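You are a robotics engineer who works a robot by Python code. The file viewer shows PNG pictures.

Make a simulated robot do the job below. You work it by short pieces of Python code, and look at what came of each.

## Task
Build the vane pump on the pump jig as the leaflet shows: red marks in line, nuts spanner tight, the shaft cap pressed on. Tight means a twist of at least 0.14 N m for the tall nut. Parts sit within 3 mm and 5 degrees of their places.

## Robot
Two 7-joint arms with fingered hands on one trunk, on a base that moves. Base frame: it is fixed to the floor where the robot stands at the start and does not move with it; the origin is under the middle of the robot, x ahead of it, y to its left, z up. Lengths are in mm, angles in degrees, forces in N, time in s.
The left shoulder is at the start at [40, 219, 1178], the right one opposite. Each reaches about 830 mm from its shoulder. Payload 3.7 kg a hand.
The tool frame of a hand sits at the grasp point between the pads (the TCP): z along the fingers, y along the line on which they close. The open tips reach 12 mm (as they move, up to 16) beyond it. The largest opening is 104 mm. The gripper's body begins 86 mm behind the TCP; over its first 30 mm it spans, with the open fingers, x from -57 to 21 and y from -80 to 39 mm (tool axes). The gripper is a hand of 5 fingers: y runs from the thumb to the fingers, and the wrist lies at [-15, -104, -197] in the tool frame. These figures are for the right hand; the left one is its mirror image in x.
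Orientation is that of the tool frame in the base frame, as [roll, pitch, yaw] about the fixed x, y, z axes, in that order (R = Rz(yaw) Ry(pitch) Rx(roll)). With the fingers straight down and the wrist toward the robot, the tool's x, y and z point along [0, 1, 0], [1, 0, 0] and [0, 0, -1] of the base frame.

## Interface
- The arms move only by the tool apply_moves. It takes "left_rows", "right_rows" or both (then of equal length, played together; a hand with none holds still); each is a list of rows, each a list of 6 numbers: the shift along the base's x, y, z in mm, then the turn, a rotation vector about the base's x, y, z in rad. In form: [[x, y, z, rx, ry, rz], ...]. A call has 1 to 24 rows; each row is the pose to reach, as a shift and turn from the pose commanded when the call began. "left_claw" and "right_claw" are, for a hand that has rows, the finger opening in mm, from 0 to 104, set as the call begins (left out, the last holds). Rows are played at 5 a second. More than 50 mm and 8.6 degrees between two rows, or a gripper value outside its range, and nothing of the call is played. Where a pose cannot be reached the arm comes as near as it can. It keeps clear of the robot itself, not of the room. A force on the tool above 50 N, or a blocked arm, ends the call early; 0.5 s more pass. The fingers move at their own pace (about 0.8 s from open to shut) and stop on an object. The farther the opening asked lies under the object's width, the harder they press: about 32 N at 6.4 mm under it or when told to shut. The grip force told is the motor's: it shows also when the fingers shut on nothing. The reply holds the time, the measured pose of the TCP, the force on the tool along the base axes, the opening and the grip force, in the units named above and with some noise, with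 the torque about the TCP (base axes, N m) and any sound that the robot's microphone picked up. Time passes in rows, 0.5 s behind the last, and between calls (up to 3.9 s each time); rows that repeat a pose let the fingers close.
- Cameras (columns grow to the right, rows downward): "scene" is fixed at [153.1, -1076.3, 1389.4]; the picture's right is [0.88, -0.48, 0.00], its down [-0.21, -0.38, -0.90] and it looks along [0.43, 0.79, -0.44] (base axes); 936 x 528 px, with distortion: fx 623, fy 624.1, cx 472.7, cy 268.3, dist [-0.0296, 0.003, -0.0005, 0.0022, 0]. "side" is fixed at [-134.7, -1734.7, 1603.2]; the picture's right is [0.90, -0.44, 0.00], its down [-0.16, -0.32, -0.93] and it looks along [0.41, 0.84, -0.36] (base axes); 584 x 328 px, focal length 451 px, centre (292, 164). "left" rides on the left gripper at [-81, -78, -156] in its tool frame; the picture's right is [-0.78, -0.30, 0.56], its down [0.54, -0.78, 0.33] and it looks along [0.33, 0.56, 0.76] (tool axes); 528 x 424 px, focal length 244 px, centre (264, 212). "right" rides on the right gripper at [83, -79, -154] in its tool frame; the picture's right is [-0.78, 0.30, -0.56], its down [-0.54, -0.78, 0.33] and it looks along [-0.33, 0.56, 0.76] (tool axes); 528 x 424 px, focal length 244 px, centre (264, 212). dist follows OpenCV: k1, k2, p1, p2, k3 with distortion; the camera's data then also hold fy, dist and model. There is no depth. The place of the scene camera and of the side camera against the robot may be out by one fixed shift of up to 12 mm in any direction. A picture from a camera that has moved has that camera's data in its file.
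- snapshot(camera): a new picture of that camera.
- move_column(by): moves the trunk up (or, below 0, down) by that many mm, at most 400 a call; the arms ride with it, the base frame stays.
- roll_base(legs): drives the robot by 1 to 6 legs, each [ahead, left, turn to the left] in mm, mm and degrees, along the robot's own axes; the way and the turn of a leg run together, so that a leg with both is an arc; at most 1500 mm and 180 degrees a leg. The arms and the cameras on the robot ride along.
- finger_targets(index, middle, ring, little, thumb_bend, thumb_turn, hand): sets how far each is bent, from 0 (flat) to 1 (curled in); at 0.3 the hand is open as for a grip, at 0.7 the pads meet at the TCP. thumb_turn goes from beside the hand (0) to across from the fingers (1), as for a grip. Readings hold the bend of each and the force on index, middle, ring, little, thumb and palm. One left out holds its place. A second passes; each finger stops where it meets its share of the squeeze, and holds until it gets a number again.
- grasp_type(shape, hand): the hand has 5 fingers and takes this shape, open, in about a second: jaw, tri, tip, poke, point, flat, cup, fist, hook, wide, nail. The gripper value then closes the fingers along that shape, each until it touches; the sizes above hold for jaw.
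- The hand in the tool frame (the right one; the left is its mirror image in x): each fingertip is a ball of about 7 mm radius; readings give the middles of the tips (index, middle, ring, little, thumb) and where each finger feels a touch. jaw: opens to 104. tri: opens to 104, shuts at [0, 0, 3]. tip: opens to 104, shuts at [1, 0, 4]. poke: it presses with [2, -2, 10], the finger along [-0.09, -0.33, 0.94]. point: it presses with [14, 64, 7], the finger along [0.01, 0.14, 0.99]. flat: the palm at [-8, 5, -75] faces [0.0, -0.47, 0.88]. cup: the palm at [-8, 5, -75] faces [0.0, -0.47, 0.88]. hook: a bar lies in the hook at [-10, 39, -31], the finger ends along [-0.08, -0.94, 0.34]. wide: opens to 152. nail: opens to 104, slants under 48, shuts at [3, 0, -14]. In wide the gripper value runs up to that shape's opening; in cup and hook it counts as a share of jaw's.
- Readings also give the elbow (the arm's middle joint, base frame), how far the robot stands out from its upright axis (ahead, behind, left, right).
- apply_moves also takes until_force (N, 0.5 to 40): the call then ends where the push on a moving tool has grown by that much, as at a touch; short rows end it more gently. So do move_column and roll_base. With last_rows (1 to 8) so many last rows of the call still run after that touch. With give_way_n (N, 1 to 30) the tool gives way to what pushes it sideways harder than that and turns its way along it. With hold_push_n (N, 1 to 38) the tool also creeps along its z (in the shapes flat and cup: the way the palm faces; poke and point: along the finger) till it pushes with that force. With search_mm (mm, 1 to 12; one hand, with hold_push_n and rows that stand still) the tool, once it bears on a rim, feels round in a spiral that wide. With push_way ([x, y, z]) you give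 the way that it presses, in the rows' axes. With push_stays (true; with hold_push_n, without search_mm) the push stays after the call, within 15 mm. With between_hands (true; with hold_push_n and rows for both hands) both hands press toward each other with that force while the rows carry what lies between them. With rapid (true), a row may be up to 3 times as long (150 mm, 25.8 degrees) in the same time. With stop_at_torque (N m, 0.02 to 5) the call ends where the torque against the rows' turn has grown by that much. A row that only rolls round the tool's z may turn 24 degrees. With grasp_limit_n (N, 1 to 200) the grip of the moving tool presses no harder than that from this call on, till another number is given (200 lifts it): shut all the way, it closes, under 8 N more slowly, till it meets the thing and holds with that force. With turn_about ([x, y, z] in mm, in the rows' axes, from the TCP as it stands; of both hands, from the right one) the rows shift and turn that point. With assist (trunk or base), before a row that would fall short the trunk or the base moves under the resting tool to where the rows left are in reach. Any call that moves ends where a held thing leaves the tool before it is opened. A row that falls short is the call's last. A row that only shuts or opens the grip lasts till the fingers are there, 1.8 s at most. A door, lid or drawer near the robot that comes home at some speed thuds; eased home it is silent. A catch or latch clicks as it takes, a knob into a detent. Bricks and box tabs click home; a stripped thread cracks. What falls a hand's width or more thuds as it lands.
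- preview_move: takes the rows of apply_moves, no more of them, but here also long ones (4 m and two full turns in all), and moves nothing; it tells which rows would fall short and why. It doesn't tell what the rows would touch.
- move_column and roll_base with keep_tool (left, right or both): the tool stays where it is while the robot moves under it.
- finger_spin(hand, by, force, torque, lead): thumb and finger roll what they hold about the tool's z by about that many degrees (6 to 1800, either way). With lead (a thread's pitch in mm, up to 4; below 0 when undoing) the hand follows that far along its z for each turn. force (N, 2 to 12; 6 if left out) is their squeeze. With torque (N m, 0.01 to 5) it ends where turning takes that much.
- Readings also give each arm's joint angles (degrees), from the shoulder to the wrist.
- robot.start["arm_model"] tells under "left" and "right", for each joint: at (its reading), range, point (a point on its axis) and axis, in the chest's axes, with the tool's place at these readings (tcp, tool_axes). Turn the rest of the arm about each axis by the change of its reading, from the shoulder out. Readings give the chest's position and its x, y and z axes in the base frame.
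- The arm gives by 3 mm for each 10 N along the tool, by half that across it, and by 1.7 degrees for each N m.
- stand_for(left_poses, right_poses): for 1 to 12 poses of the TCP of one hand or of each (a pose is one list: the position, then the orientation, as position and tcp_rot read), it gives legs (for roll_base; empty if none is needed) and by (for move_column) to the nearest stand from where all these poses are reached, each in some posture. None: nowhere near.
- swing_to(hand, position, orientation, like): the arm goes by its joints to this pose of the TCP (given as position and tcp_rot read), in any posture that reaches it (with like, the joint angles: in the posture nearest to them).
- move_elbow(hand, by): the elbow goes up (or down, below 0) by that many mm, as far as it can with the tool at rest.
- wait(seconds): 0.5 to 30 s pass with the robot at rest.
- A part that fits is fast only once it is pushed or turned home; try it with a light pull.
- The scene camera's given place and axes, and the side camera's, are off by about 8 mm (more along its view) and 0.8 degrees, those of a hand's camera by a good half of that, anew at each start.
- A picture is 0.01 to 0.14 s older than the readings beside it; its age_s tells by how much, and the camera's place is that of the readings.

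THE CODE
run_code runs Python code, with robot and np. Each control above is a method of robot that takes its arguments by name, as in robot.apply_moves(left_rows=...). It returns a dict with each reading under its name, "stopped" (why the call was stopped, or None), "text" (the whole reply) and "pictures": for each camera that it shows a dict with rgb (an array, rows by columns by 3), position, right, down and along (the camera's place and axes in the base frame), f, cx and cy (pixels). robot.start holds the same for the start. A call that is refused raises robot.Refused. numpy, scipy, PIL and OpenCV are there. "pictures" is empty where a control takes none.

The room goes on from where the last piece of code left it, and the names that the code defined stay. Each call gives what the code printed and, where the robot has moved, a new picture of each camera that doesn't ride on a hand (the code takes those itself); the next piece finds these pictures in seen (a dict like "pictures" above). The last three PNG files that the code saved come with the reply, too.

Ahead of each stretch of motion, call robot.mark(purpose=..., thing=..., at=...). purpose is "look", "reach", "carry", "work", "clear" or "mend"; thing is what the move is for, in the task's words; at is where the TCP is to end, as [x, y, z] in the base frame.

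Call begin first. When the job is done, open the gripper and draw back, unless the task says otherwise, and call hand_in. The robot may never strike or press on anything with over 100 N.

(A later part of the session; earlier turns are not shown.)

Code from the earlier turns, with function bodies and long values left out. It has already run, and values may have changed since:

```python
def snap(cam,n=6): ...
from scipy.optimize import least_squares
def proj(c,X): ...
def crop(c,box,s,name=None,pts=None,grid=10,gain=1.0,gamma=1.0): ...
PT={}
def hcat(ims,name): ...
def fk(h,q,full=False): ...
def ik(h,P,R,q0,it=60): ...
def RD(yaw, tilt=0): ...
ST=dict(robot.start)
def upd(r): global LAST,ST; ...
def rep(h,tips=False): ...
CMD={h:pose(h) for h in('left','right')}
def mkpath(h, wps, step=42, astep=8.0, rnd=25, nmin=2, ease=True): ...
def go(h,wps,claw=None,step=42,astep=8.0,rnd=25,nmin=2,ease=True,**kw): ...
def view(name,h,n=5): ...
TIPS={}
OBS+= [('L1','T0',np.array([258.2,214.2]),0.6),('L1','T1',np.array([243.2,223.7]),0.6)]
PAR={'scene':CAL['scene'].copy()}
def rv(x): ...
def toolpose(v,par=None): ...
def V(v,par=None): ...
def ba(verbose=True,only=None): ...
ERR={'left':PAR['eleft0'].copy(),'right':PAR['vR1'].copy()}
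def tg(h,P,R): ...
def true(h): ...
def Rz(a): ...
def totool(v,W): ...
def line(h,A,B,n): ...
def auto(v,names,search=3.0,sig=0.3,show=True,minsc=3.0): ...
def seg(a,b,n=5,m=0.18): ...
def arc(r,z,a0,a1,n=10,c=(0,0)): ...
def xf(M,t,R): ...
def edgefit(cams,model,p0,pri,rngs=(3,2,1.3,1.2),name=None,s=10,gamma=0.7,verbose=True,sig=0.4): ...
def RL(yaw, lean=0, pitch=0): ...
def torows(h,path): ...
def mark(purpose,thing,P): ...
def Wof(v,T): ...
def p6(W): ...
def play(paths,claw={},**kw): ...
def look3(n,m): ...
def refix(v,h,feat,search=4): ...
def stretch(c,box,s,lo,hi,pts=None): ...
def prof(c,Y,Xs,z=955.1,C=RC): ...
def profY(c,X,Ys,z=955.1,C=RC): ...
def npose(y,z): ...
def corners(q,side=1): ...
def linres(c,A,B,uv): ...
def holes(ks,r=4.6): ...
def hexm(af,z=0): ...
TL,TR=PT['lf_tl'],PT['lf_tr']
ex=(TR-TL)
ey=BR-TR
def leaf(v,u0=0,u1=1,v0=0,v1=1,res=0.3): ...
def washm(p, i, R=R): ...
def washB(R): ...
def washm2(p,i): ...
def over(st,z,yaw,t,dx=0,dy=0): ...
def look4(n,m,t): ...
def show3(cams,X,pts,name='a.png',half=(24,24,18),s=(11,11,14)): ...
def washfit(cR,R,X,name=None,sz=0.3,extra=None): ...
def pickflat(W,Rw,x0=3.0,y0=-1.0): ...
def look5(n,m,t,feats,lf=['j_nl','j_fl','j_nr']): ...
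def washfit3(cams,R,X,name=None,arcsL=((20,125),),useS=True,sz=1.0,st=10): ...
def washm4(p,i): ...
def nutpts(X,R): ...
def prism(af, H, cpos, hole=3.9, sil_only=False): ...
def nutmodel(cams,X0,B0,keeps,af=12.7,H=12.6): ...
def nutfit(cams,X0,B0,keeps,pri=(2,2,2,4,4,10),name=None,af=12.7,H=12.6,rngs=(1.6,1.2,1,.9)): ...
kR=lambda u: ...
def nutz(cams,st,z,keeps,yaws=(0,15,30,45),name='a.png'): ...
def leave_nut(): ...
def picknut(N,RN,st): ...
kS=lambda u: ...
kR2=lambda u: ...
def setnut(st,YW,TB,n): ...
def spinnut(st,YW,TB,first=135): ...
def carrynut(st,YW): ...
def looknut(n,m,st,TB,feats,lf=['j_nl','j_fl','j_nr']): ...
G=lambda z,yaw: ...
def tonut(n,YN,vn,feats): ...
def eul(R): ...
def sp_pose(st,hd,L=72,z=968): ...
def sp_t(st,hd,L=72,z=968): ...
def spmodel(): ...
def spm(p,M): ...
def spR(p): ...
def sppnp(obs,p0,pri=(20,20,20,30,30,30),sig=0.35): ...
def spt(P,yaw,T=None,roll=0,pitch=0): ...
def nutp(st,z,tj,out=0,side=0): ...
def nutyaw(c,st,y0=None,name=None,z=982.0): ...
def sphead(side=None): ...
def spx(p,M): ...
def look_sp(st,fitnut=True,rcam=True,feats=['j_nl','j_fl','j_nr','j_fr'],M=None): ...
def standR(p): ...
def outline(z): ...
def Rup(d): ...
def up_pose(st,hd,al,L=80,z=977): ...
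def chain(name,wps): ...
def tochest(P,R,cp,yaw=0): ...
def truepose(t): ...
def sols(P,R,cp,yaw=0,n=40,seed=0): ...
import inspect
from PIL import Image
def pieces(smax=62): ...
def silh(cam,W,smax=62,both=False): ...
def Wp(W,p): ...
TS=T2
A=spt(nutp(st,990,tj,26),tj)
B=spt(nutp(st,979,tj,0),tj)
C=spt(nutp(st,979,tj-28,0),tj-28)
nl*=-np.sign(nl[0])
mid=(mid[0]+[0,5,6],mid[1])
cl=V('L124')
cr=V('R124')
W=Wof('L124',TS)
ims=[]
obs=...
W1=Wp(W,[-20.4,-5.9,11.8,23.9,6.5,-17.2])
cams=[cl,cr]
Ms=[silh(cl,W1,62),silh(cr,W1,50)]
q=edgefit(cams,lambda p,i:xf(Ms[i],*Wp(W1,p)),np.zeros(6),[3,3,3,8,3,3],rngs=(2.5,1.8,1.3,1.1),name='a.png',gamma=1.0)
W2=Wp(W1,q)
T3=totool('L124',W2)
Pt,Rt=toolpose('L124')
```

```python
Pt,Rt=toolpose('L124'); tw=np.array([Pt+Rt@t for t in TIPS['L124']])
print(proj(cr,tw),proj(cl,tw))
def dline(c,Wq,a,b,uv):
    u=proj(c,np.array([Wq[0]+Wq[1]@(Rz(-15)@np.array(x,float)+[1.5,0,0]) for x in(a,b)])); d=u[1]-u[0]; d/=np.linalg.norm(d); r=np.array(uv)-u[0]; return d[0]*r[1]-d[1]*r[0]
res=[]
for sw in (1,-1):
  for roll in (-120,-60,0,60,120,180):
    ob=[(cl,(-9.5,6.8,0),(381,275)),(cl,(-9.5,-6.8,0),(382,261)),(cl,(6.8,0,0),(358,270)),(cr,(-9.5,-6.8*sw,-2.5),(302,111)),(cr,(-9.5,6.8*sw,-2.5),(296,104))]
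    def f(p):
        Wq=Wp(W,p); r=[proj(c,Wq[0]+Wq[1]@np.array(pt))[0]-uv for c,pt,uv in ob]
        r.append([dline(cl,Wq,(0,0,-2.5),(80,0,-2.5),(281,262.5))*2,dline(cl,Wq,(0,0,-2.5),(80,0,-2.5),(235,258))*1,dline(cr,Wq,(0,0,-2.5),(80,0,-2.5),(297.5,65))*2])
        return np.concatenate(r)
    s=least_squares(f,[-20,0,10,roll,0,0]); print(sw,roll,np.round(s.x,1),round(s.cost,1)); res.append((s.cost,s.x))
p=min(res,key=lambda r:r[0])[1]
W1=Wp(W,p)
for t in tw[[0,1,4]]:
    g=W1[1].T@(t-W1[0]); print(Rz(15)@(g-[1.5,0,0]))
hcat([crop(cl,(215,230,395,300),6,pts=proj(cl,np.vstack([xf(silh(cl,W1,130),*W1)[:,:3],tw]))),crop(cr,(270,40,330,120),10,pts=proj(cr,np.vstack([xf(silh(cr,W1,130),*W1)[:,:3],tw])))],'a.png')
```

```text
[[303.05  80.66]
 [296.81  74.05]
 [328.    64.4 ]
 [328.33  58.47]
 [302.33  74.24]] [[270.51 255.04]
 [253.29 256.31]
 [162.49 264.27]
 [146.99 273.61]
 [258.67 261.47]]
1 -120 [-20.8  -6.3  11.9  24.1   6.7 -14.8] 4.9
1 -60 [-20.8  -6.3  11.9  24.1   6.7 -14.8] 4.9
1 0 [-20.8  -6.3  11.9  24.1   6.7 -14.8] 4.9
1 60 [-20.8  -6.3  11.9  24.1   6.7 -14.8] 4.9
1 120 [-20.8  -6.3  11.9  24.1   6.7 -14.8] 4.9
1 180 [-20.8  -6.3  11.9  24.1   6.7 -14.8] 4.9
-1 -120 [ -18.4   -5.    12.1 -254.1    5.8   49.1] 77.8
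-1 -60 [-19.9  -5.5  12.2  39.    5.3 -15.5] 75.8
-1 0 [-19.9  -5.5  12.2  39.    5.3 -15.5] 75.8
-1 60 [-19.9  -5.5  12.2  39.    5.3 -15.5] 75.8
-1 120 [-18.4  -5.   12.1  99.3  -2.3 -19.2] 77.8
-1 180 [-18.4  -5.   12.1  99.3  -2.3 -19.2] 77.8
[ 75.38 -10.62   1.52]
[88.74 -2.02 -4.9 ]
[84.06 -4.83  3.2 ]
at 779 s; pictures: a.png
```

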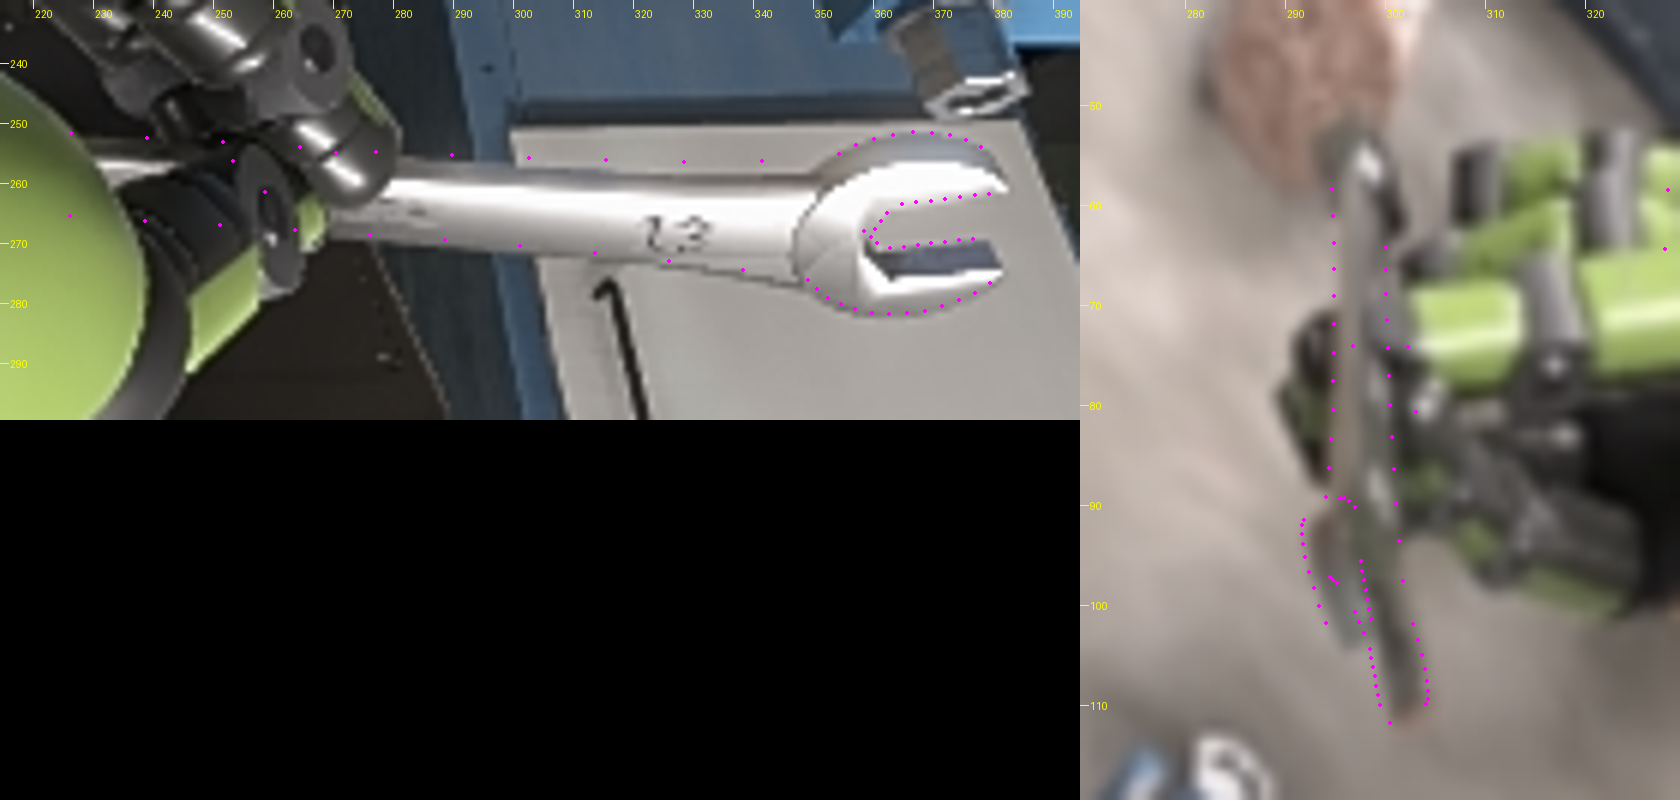

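```python
T3=totool('L124',W1); print(T3, T3[1]@Rz(-15))
print({k:v for k,v in ST.items() if 'chest' in k or 'base' in k or 'stand' in k})
CP=np.array(ST['chest']['position']) if 'chest' in ST and isinstance(ST['chest'],dict) else None
print(CP)
def shank(Wq): return Wq[0]+Wq[1]@np.array([1.5,0,-2.5]),Wq[1]@Rz(-15)
def rgrip(Wq,s,depth=0,back=0):
    o,S=shank(Wq); R=np.stack([-S[:,0],-S[:,2],-S[:,1]],1)
    return o+S[:,0]*s-R@np.array([0,0,3.3-depth+back]),R
print(np.linalg.det(rgrip(W1,120)[1]),rgrip(W1,120))
```

```text
(array([-58.48, -29.47,  53.23]), array([[ 0.89,  0.44,  0.05],
       [ 0.25, -0.41, -0.88],
       [-0.37,  0.8 , -0.48]])) [[ 0.75  0.66  0.05]
 [ 0.35 -0.33 -0.88]
 [-0.57  0.67 -0.48]]
{'stands out': [509.0, 285.0, 525.0, 557.0], 'chest position': [172.5, -328.6, 1236.1], 'chest axes': [[1.0, 0.0013, -0.0025], [-0.0013, 1.0, 0.0002], [0.0025, -0.0002, 1.0]]}
None
0.9999999999999992 (array([ 485.43, -192.48,  982.61]), array([[ 0.32, -0.32,  0.89],
       [-0.93, -0.26,  0.24],
       [ 0.16, -0.91, -0.38]]))
at 779 s; pictures: none, as the robot has not moved
```

```python
CP=np.array(ST['chest position'])
qL=np.array(ST['left_joint angles']); qR=np.array(ST['right_joint angles'])
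def track(h,poses,q0,cp,yaw=0,it=14):
    q=q0; m=99; E_=0
    for P,R in poses:
        q,e,mm=ik(h,*tochest(P,R,cp,yaw),q,it=it); m=min(m,mm); E_=max(E_,e)
    return q,E_,m
def Wsp(G,hd,roll=0,up=0,s=82):
    S=Rz(hd)@rv([0,-up,0])@rv([roll,0,0]); R=S@Rz(15); return (np.array(G,float)-S[:,0]*s-R@np.array([1.5,0,-2.5]),R)
def lfrom(Wq,T): R=Wq[1]@T[1].T; return Wq[0]-R@T[0],R
import itertools,time
t0=time.time(); out=[]
for x,y,z,hd,roll in itertools.product([520,580],[-300,-230],[1040],[125,140,155],[24,8]):
    Wq=Wsp([x,y,z],hd,roll,-5); L=lfrom(Wq,T3); Rg=rgrip(Wq,122)
    a=track('left',line('left',true('left'),L,4),qL,CP); b=track('right',line('right',true('right'),Rg,6),qR,CP)
    print(x,y,z,hd,roll,'L',np.round(a[0]),'e%.1f m%.0f'%a[1:],'R',np.round(b[0]),'e%.1f m%.0f'%b[1:],'wrist',np.round(Rg[0]+Rg[1]@[-15,-104,-197]))
print(time.time()-t0)
```

```text
520 -300 1040 125 24 L [ 78.  48. -88. 107. 126. -66. 126.] e0.0 m30 R [ 101.    5. -103.  135.   60.  -82.  -81.] e0.0 m9 wrist [ 365. -323. 1211.]
520 -300 1040 125 8 L [ 89.  49. -95. 117. 112. -61. 138.] e0.0 m27 R [  97.    3. -113.  142.   34.  -89.  -69.] e0.0 m2 wrist [ 331. -351. 1166.]
520 -300 1040 140 24 L [ 81.  55. -93. 119. 120. -51. 141.] e0.0 m25 R [  96.   16. -101.  140.   57.  -77. -101.] e0.0 m4 wrist [ 376. -363. 1211.]
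520 -300 1040 140 8 L [  93.   52. -100.  126.  102.  -52.  160.] e0.0 m12 R [  88.   20. -110.  144.   26.  -79.  -95.] e22.4 m0 wrist [ 351. -398. 1166.]
520 -300 1040 155 24 L [  86.   60. -101.  129.  105.  -37.  165.] e0.0 m7 R [  91.   27.  -98.  142.   58.  -70. -125.] e0.0 m2 wrist [ 397. -398. 1211.]
520 -300 1040 155 8 L [ 89.  54. -96. 135.  85. -52. 172.] e26.0 m0 R [  82.   36. -104.  144.   31.  -61. -122.] e31.3 m0 wrist [ 382. -439. 1166.]
520 -230 1040 125 24 L [ 78.  58. -87. 107. 129. -73. 117.] e0.0 m30 R [ 102.   -7. -102.  122.   64.  -80.  -82.] e0.0 m16 wrist [ 365. -253. 1211.]
520 -230 1040 125 8 L [ 87.  60. -92. 117. 116. -67. 127.] e0.0 m27 R [ 100.   -9. -110.  129.   41.  -86.  -68.] e0.0 m10 wrist [ 331. -281. 1166.]
520 -230 1040 140 24 L [ 78.  66. -89. 117. 126. -59. 129.] e0.0 m27 R [  99.    2. -101.  128.   60.  -75.  -98.] e0.0 m14 wrist [ 376. -293. 1211.]
520 -230 1040 140 8 L [ 89.  66. -95. 126. 108. -58. 145.] e0.0 m18 R [  94.    4. -110.  136.   32.  -77.  -87.] e0.0 m5 wrist [ 351. -328. 1166.]
520 -230 1040 155 24 L [ 80.  73. -94. 128. 116. -45. 146.] e0.0 m16 R [  95.   11.  -99.  132.   60.  -69. -118.] e0.0 m11 wrist [ 397. -328. 1211.]
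520 -230 1040 155 8 L [ 91.  69. -98. 135.  95. -52. 169.] e0.0 m3 R [  87.   18. -106.  138.   31.  -64. -111.] e0.0 m3 wrist [ 382. -369. 1166.]
580 -300 1040 125 24 L [ 78.  41. -85.  92. 128. -74. 120.] e0.0 m30 R [  98.   12. -102.  127.   60.  -78.  -95.] e0.0 m17 wrist [ 425. -323. 1211.]
580 -300 1040 125 8 L [ 87.  43. -92. 103. 116. -67. 130.] e0.0 m33 R [  94.   13. -110.  134.   33.  -80.  -84.] e0.0 m9 wrist [ 391. -351. 1166.]
580 -300 1040 140 24 L [ 79.  49. -89. 105. 124. -58. 135.] e0.0 m30 R [  94.   21.  -99.  131.   59.  -72. -115.] e0.0 m13 wrist [ 436. -363. 1211.]
580 -300 1040 140 8 L [ 91.  48. -97. 113. 108. -56. 150.] e0.0 m22 R [  87.   27. -105.  138.   31.  -67. -107.] e0.0 m5 wrist [ 411. -398. 1166.]
580 -300 1040 155 24 L [ 85.  54. -97. 116. 114. -41. 154.] e0.0 m18 R [  90.   30.  -96.  132.   64.  -66. -139.] e0.0 m12 wrist [ 457. -398. 1211.]
580 -300 1040 155 8 L [  97.   49. -104.  122.   96.  -47.  172.] e6.3 m0 R [  84.   39. -101.  137.   41.  -51. -133.] e0.0 m6 wrist [ 442. -439. 1166.]
580 -230 1040 125 24 L [ 78.  50. -85.  91. 130. -80. 113.] e0.0 m29 R [  99.   -1. -102.  115.   63.  -76.  -94.] e0.0 m22 wrist [ 425. -253. 1211.]
580 -230 1040 125 8 L [ 86.  53. -90. 103. 118. -72. 121.] e0.0 m32 R [  97.   -1. -109.  123.   39.  -79.  -80.] e0.0 m16 wrist [ 391. -281. 1166.]
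580 -230 1040 140 24 L [ 78.  58. -87. 103. 128. -65. 125.] e0.0 m29 R [  96.    7. -100.  120.   61.  -71. -111.] e0.0 m21 wrist [ 436. -293. 1211.]
580 -230 1040 140 8 L [ 88.  59. -94. 113. 112. -61. 139.] e0.0 m31 R [  91.   11. -106.  128.   34.  -68.  -99.] e0.0 m12 wrist [ 411. -328. 1166.]
580 -230 1040 155 24 L [ 80.  65. -91. 115. 121. -50. 141.] e0.0 m29 R [  93.   16.  -98.  123.   64.  -65. -132.] e0.0 m19 wrist [ 457. -328. 1211.]
580 -230 1040 155 8 L [ 92.  62. -98. 122. 102. -53. 161.] e0.0 m11 R [  87.   23. -103.  129.   38.  -54. -123.] e0.0 m11 wrist [ 442. -369. 1166.]
3.19486927986145
at 779 s; pictures: none, as the robot has not moved
```

```python
Fs=[];Ts=[]
for i in range(12):
    r=robot.snapshot(camera='side'); Fs.append(r.get('left_ft_force')); Ts.append(r.get('left_wrist_torque'))
print(Fs[:4],Ts[:4],r.get('clock'))
ERR['left']=PAR['vL124'].copy()
Wh=Wsp([575,-170,945],136,24,-6); Lh=tg('left',*lfrom(Wh,T3))
Rg=tg('right',*rgrip(Wh,121)); Rpre=tg('right',*rgrip(Wh,121,back=40))
lm=line('left',CMD['left'],Lh,2)[0]; lm=(lm[0]+[0,10,12],lm[1])
rm=line('right',CMD['right'],Rpre,10)
rw=[(np.array([545,-450,1065.]),rm[2][1]),(np.array([505,-290,1050.]),rm[6][1]),Rpre]
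pl=mkpath('left',[lm,Lh],14,3.5); pr=mkpath('right',rw,42,8.2)
print(len(pl),len(pr))
n=len(pr); pl=pl+[pl[-1]]*(n-len(pl))
def clear_pump(X):
    d=Rz(-9.15)@(X-[554.7,-359.9,0]); return np.linalg.norm([max(abs(d[0])-32,0),max(abs(d[1])-55,0),max(d[2]-983,0)])
HP=np.array([[6,25,8],[-11,25,8],[0,-25,8],[15,55,-45],[-20,55,-45],[-55,41,-60],[-55,10,-35],[-55,41,-129],[24,41,-129],[0,-60,-60],[83,-79,-154],[-15,-104,-197]],float)
for (P,R),(Q,S) in zip(pr,pl):
    X=P+HP@R.T; hd_=Q+S@T3[0]
    print(np.round(P),'minclear %.0f minz %.0f'%(min(clear_pump(x) for x in X),X[:,2].min()),'head',np.round(hd_),'%.0f'%clear_pump(hd_))
def prev2(paths):
    r=robot.preview_move(**{h+'_rows':torows(h,p) for h,p in paths.items()}); print(r['text'])
prev2({'left':pl+[pl[-1]]*2,'right':pr+line('right',Rpre,Rg,2)})
```

```text
[None, None, None, None] [None, None, None, None] None
10 19
[ 574. -526. 1025.] minclear 93 minz 1017 head [ 536. -297.  997.] 17
[ 568. -510. 1034.] minclear 81 minz 1023 head [ 549. -287.  995.] 22
[ 562. -494. 1042.] minclear 72 minz 1030 head [ 561. -276.  992.] 28
[ 556. -478. 1050.] minclear 67 minz 1037 head [ 574. -266.  989.] 35
[ 550. -462. 1059.] minclear 67 minz 1044 head [ 586. -257.  984.] 45
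[ 544. -444. 1064.] minclear 66 minz 1047 head [ 599. -248.  977.] 56
[ 538. -422. 1062.] minclear 62 minz 1044 head [ 611. -241.  969.] 68
[ 532. -399. 1060.] minclear 59 minz 1041 head [ 623. -234.  961.] 81
[ 527. -377. 1058.] minclear 56 minz 1037 head [ 633. -228.  955.] 91
[ 521. -354. 1056.] minclear 53 minz 1034 head [ 637. -225.  952.] 96
[ 515. -332. 1054.] minclear 50 minz 1030 head [ 637. -225.  952.] 96
[ 510. -309. 1052.] minclear 47 minz 1027 head [ 637. -225.  952.] 96
[ 506. -286. 1046.] minclear 47 minz 1021 head [ 637. -225.  952.] 96
[ 508. -264. 1031.] minclear 49 minz 1005 head [ 637. -225.  952.] 96
[ 511. -241. 1014.] minclear 64 minz 988 head [ 637. -225.  952.] 96
[ 514. -218.  997.] minclear 65 minz 971 head [ 637. -225.  952.] 96
[ 517. -195.  980.] minclear 72 minz 952 head [ 637. -225.  952.] 96
[ 519. -177.  967.] minclear 76 minz 935 head [ 637. -225.  952.] 96
[ 520. -169.  961.] minclear 73 minz 928 head [ 637. -225.  952.] 96
every row is in reach
left fingertips at the last pose, as now bent (base frame): [[588.0, -166.0, 943.0], [570.0, -165.0, 939.0], [566.0, -95.0, 961.0], [557.0, -91.0, 966.0], [578.0, -163.0, 946.0]]
right fingertips at the last pose, as now bent (base frame): [[543.0, -148.0, 926.0], [509.0, -168.0, 965.0], [494.0, -161.0, 971.0], [481.0, -158.0, 974.0], [551.0, -137.0, 957.0]]
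at 779 s; pictures: scene, side
```

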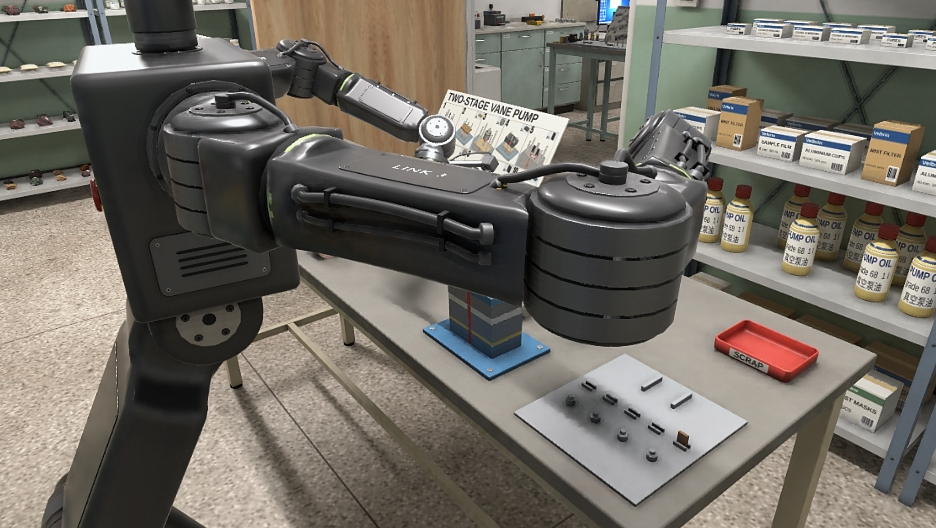

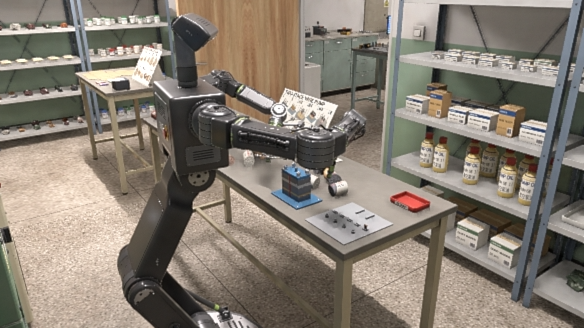

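```python
mark('mend','spanner',Rpre)
upd(robot.grasp_type(shape='tri',hand='right')); rep('left',True)
play({'left':pl,'right':pr},{'right':26},grasp_limit_n=14)
rep('left',True); rep('right',True)
JF=['j_nl','j_fl','j_nr','j_fr']
view('L125','left',8); view('R125','right',10)
PAR['vL125']=ERR['left'].copy(); PAR['vR125']=ERR['right'].copy()
cl=V('L125'); cr=V('R125'); W=Wof('L125',T3)
hcat([crop(c,(0,0,528,424),1.8,pts=proj(c,np.vstack([xf(silh(c,W,130),*W)[:,:3]]+[PT[k][None] for k in JF])),grid=50) for c in (cl,cr)],'a.png')
```

```text
left t 780.1 P [ 509.9 -223.7  988.3] yaw 118.2 z [-0.58 -0.81 -0.09] F [0.6, -0.8, -0.8] T [0.02, -0.01, 0.0] w 0.0 ff [12.5, 14.3, 0.1, 0.1, 20.7, 0.0] q [88.7, 49.8, -111.5, 98.7, 137.5, -70.9, 90.4] stop None
  tips [[-5.8, -0.5, 1.8], [8.3, 6.0, 5.1], [26.3, -4.1, -66.7], [36.3, -5.6, -69.8], [4.3, -0.4, 0.1]] bend [0.72, 0.7, 1.0, 1.0, 0.73, 1.0]
left t 785.1 P [ 580.1 -162.5  943.5] yaw 148.4 z [-0.15 -0.98 -0.1 ] F [0.2, -0.4, -1.3] T [0.03, -0.03, -0.04] w 0.0 ff [0.0, 10.3, 0.1, 1.1, 11.3, 0.0] q [86.1, 57.1, -115.9, 91.0, 143.1, -60.0, 94.2] stop None
  tips [[-7.3, -2.7, 1.6], [10.7, 7.5, 3.9], [26.3, -4.1, -66.7], [36.6, -6.2, -71.4], [2.6, -1.4, 1.0]] bend [0.72, 0.7, 1.0, 1.0, 0.72, 1.0]
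right t 785.1 P [ 518.2 -170.   959.3] yaw -124.0 z [ 0.62  0.66 -0.43] F [0.3, 0.2, 1.5] T [-0.01, 0.05, -0.01] w 25.5 ff [0.1, 0.1, 0.1, 0.0, 0.0, 0.0] q [89.2, -3.7, -108.6, 113.8, 52.2, -69.7, -100.6] stop None
  tips [[8.4, 19.6, 4.1], [-8.2, 20.0, 4.2], [-25.3, -7.6, -55.3], [-36.7, -7.8, -62.7], [0.3, -19.9, 2.7]] bend [0.6, 0.6, 0.95, 0.96, 0.6, 1.0]
at 785 s; pictures: scene, side, a.png
```

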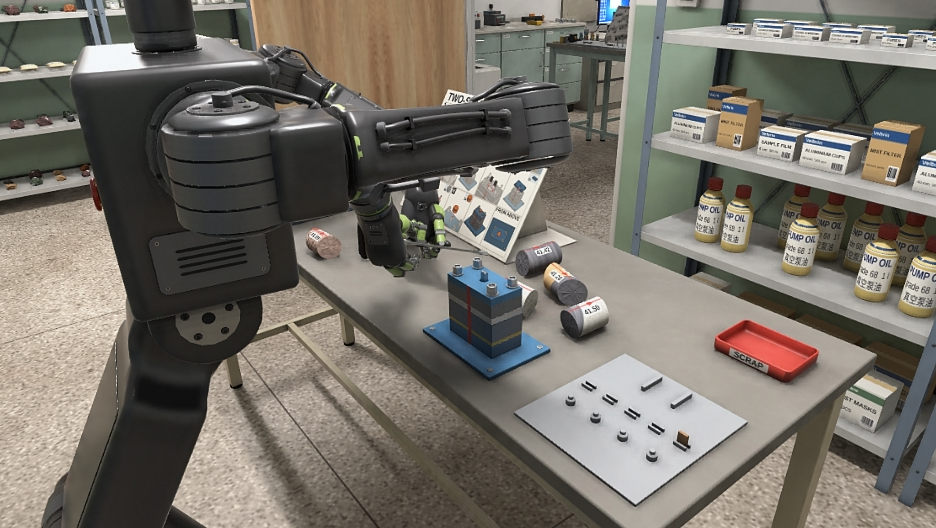

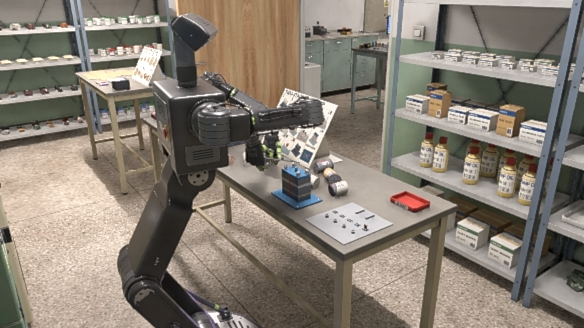

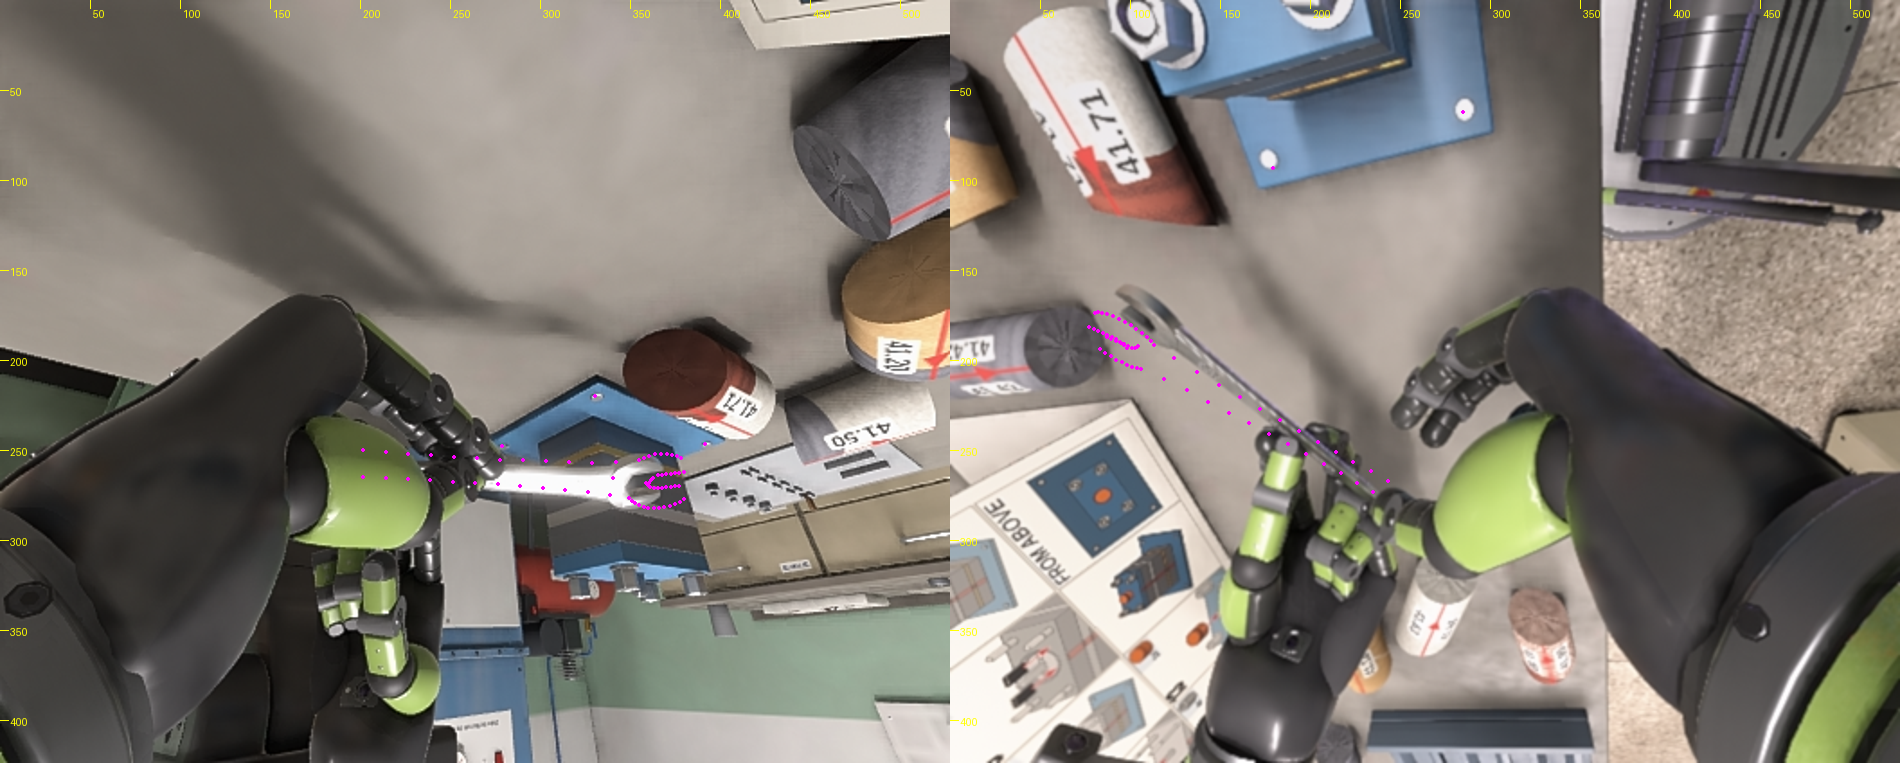

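```python
hcat([crop(cl,(255,230,395,300),7,gamma=1.3),crop(cr,(80,145,270,325),5,gamma=0.7)],'a.png')
print(ST['left_touch'])
view('S125','scene',8) if False else None
sc=snap('scene',8); crop(sc,(380,205,480,285),10,'b.png',gamma=0.8)
```

```text
[None, [10.5, 5.4, 2.7], None, [44.0, 16.7, -43.0], [5.1, -2.1, 5.0]]
at 785 s; pictures: a.png, b.png
```

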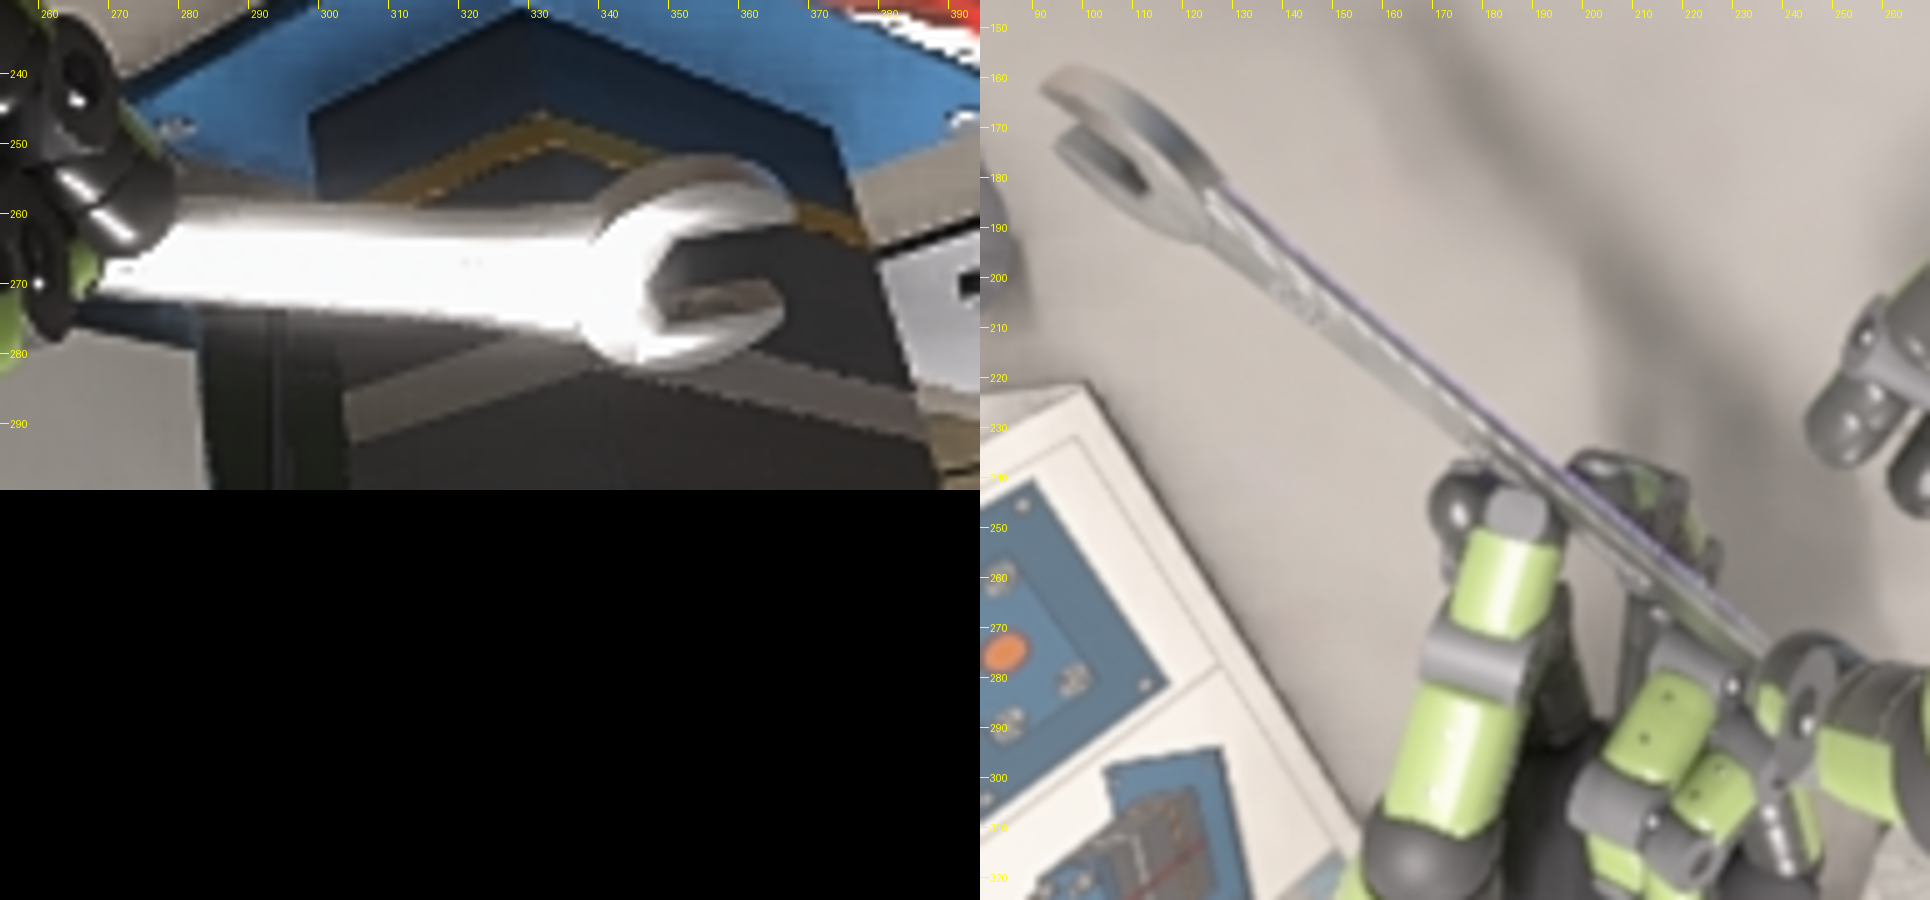

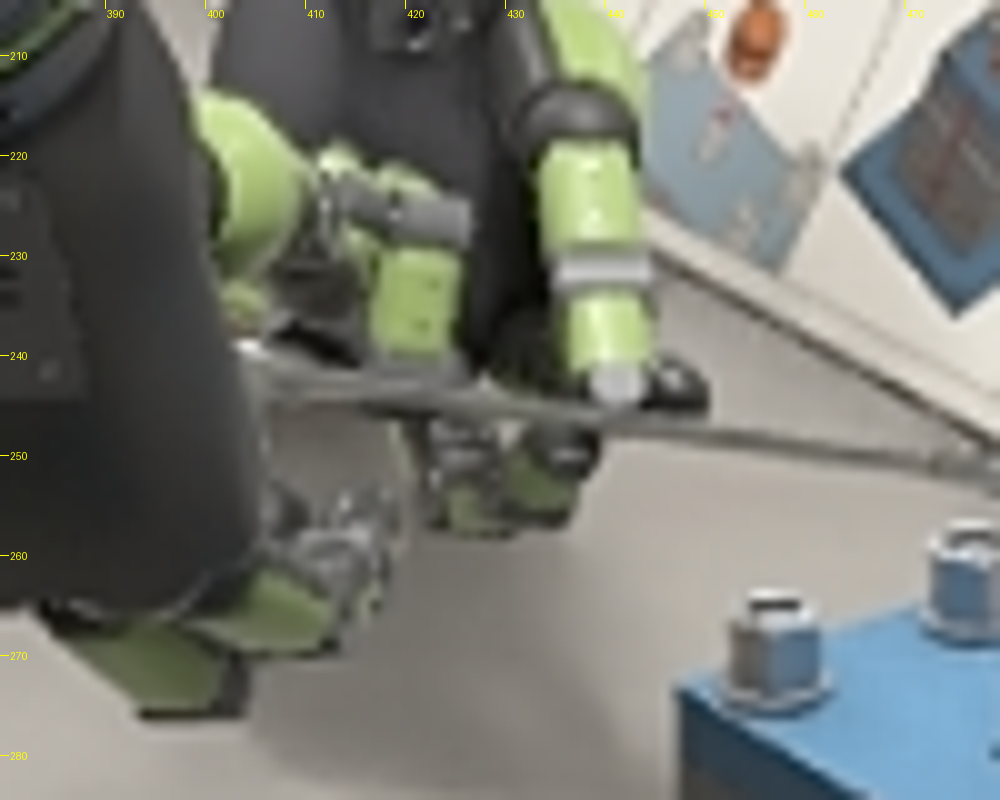

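```python
auto('L125',JF,4,minsc=7,show=False); auto('R125',['j_nl','j_fl'],6,minsc=5,show=True); ba(True,only=['L125','R125']) if False else ba(False)
print(PAR['vL125'],PAR['vR125'],[(o[0],o[1]) for o in OBS if o[0] in('L125','R125')])
cl=V('L125'); cr=V('R125'); W=Wof('L125',T3)
ob=[(cl,(-9.5,6.8,0),(366.3,273.5)),(cl,(-9.5,-6.8,0),(368,260.3)),(cr,(-9.5,-6.8,0),(94.5,174)),(cr,(-9.5,6.8,0),(91.5,162.3))]
def f(p):
    Wq=Wp(W,p); r=[proj(c,Wq[0]+Wq[1]@np.array(pt))[0]-uv for c,pt,uv in ob]
    r.append([dline(cl,Wq,(0,0,-2.5),(80,0,-2.5),(283,264.8))*2,dline(cr,Wq,(0,0,-2.5),(80,0,-2.5),(182,234.3))*2,dline(cr,Wq,(0,0,-2.5),(80,0,-2.5),(225,267))*2])
    return np.concatenate(r)
s=least_squares(f,np.zeros(6)); print(s.x,s.fun)
W1=Wp(W,s.x)
Ms=[silh(cl,W1,62),silh(cr,W1,80)]
q=edgefit([cl,cr],lambda p,i:xf(Ms[i],*Wp(W1,p)),np.zeros(6),[2,2,2,5,2,2],rngs=(1.8,1.3,1.1),name='a.png',gamma=1.0)
W2=Wp(W1,q); o,S=shank(W2); print(o,S)
for v in('L125','R125'):
    Pt,Rt=toolpose(v); print(v,[np.round(S.T@(Pt+Rt@t-o),1) for t in TIPS[v][[0,1,4]]])
Pt,Rt=toolpose('L125'); print([np.round(S.T@(Pt+Rt@np.array(t)-o),1) for t in ST['left_touch'] if t])
```

```text
[-1.63 -1.78  4.13 -0.01 -0.03  0.34] [-1.55 -0.03 -1.76  0.82  1.23  0.14] [('R125', 'j_nl'), ('R125', 'j_fl')]
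[-12.79  -6.06  -5.54   3.97  -7.5   -4.58] [-1.09 -1.12 -1.62  0.11 -1.46 -0.48 -1.21  0.85  0.02  1.2  -0.8 ]
edgefit [-0.58 -0.58  0.46  1.15 -0.04 -0.23] 
   sd [0.11 0.12 0.06 0.27 0.1  0.15] rms px 0.34
[ 620.05 -233.01  948.71] [[-0.62 -0.69  0.36]
 [ 0.78 -0.54  0.31]
 [-0.02  0.48  0.88]]
L125 [array([ 72.5, -14.4,   7.7]), array([85.9, -4.1, -4.4]), array([80. , -8.1,  5.7])]
R125 [array([102.8,  34.8, -26. ]), array([119.1,  36.6, -28.5]), array([115.1,  40.1,  12. ])]
[array([86.1, -4.1, -2. ]), array([143. , -11. ,   4.8]), array([78.9, -3.7,  4.2])]
at 785 s; pictures: f.png, a.png
```

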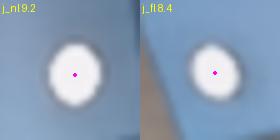

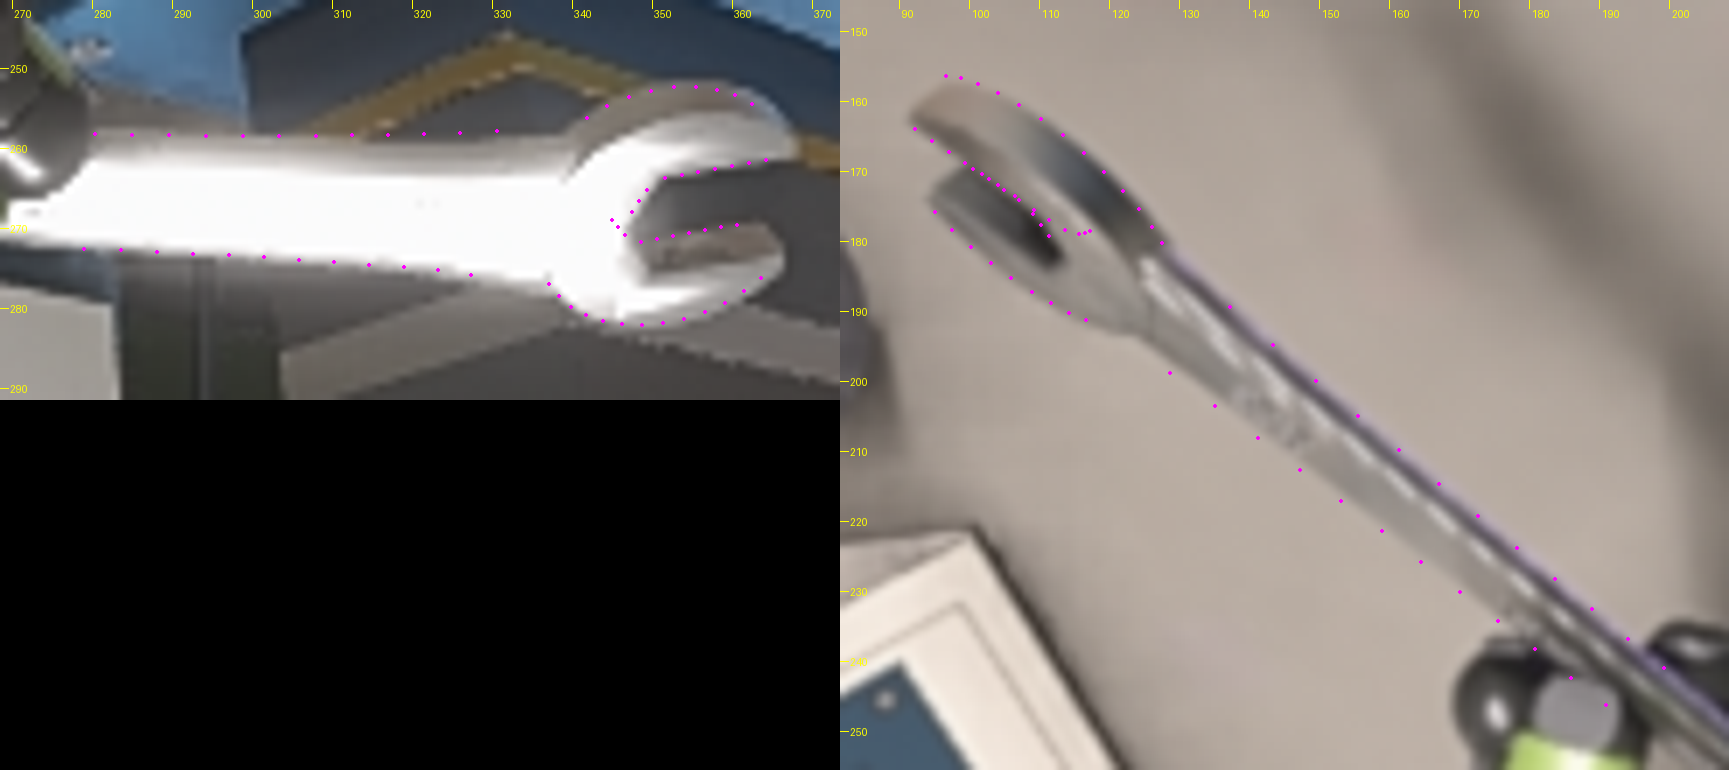

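```python
auto('L125',['j_fl','j_fr','j_nl'],3,minsc=2,show=True)
print([(o[1],o[2],proj(cl,PT[o[1]])[0]) for o in OBS if o[0]=='L125'])
crop(cl,(262,205,412,345),7,'a.png',pts=proj(cl,np.array([PT[k] for k in JF]+[[*PT[k][:2],982] for k in('st_nl','st_fl','st_nr','st_fr')])))
```

```text
[('j_fl', array([331.47, 220.1 ]), array([329.99, 219.56])), ('j_fr', array([392.32, 246.63]), array([391.02, 246.17])), ('j_nl', array([279.82, 248.14]), array([278.2 , 247.54]))]
at 785 s; pictures: f.png, a.png
```

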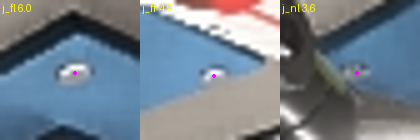

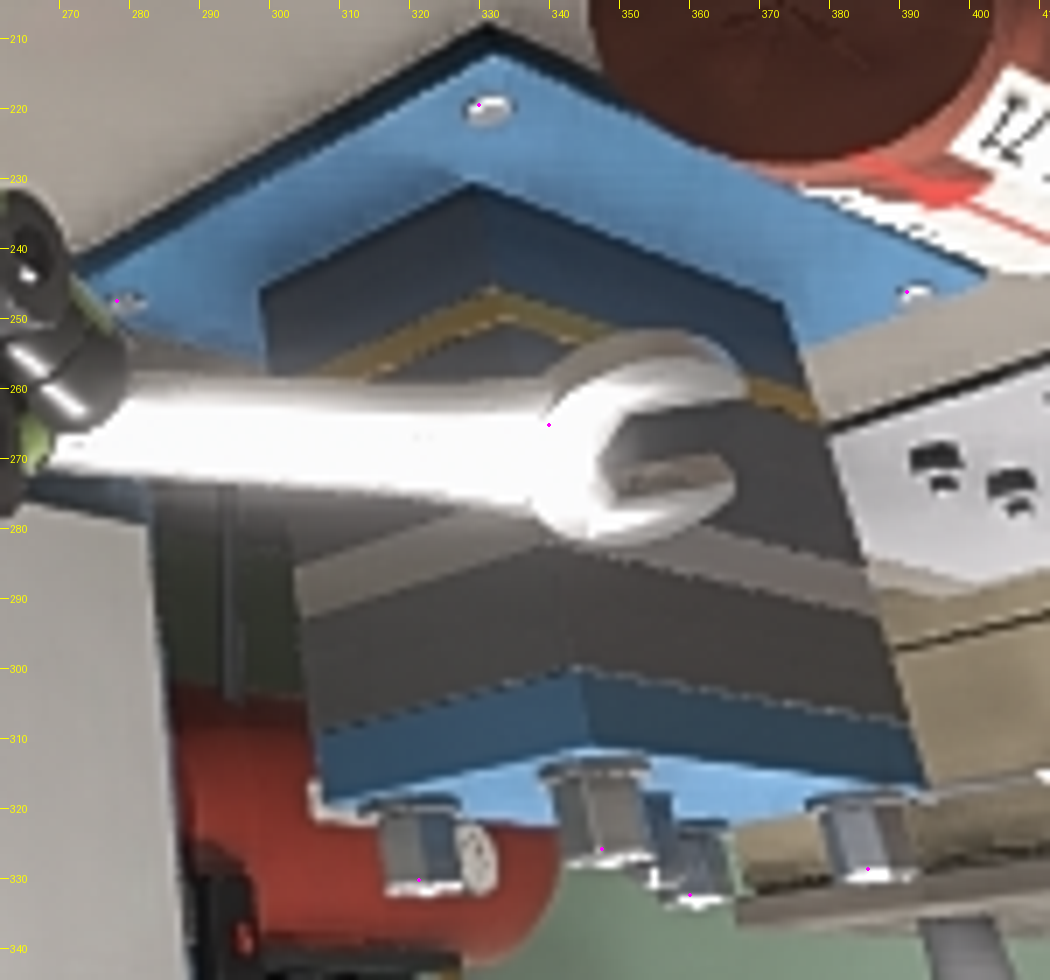

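```python
ba(False); print(PAR['vL125'],PAR['vR125'])
cl=V('L125'); cr=V('R125')
def pieces(smax=62,hw=0.0,th=1.7):
    A=[(arc(14.2,0,22,135,13,(1.5,0)),0,-5),(seg((-9,6.8,0),(3.7,6.8,0),7,.08),0,-5),(seg((3.7,6.8,0),(6.8,1.5,0),3,.25),0,-5),(seg((6.8,-1.5,0),(3.7,-6.8,0),3,.25),0,-5),(seg((3.7,-6.8,0),(-9,-6.8,0),7,.08),0,-5),(arc(14.2,0,-135,-58,9,(1.5,0)),0,-5)]
    for sg in (-1,1):
        s=np.linspace(20,smax,12); s=s if sg<0 else s[::-1]
        w=(np.interp(s,[12,25,45,70,110,140],[8.2,7.2,6.2,5.6,5.6,6.6])+hw)*sg
        p=np.stack([s,w,0*s],1); t=np.gradient(p,axis=0); t/=np.linalg.norm(t,axis=1)[:,None]
        A.append((xf(np.hstack([p,t]),np.array([1.5,0,0]),Rz(-15)),-2.5+th,-2.5-th))
    return A
def silh(cam,W,smax=62,hw=0,th=1.7):
    C=W[1].T@(np.array(cam['position'])-W[0]); out=[]
    for M,z1,z0 in pieces(smax,hw,th):
        M=M.copy(); n=np.stack([M[:,4],-M[:,3]],1); fr=((C[:2]-M[:,:2])*n).sum(1)>0
        zn,zf=(z1,z0) if C[2]>-2.5 else (z0,z1)
        M[:,2]=np.where(fr,zf,zn); out.append(M)
    return np.vstack(out)
cams=[cl,cr]; sm=[62,80]
q=edgefit(cams,lambda p,i:xf(silh(cams[i],W2,sm[i],p[6],1.7+p[7]),*Wp(W2,p)),np.zeros(8),[2,2,2,5,2,2,.5,.6],rngs=(2.2,1.6,1.3,1.1),name='a.png',gamma=1.0)
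W3=Wp(W2,q); o,S=shank(W3); print(o,S)
for v in('L125','R125'):
    Pt,Rt=toolpose(v); print(v,[np.round(S.T@(Pt+Rt@t-o),1) for t in TIPS[v][[0,1,4]]])
Pt,Rt=toolpose('L125'); print([np.round(S.T@(Pt+Rt@np.array(t)-o),1) for t in ST['left_touch'] if t])
ERR['right']=PAR['vR125'].copy(); ERR['left']=PAR['vL125'].copy()
Rg=tg('right',*rgrip(W3,56,depth=1.5)); Rv=tg('right',*rgrip(W3,58,back=24))
pr=mkpath('right',[Rv,Rg],16,4,10)
for P,R in pr:
    X=P+HP@R.T; print(np.round(S.T@(P+ERR['right'][:3]-o),1),'minclear %.0f'%min(clear_pump(x) for x in X))
prev2({'right':pr})
```

```text
[-2.27 -0.86  2.74 -0.09  0.11  0.16] [-1.38 -0.04 -1.67  0.81  1.42  0.19]
edgefit [-0.05  1.4  -1.09 -0.02 -0.05  0.27  0.4  -0.33] 
   sd [0.1  0.1  0.06 0.28 0.09 0.15 0.18 0.12] rms px 0.31
[ 620.   -231.61  947.63] [[-0.62 -0.69  0.36]
 [ 0.78 -0.54  0.31]
 [-0.02  0.48  0.88]]
L125 [array([ 72.4, -14.2,   7. ]), array([85.9, -4. , -5.1]), array([80., -8.,  5.])]
R125 [array([101.7,  35.5, -25.5]), array([118. ,  37.3, -27.9]), array([114. ,  40.6,  12.6])]
[array([86.1, -4. , -2.6]), array([143. , -11.3,   4.2]), array([78.9, -3.6,  3.6])]
[104.2  39.9  -6.3] minclear 69
[90.5 36.1 -4.4] minclear 60
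[76.8 32.4 -2.6] minclear 51
[63.6 28.3 -0.8] minclear 43
[57.3 18.3 -0. ] minclear 34
[56.4  6.8  0. ] minclear 30
[56.   1.8 -0. ] minclear 29
every row is in reach
right fingertips at the last pose, as now bent (base frame): [[584.0, -200.0, 928.0], [573.0, -186.0, 928.0], [532.0, -198.0, 979.0], [521.0, -193.0, 983.0], [593.0, -182.0, 964.0]]
at 785 s; pictures: scene, side, a.png
```

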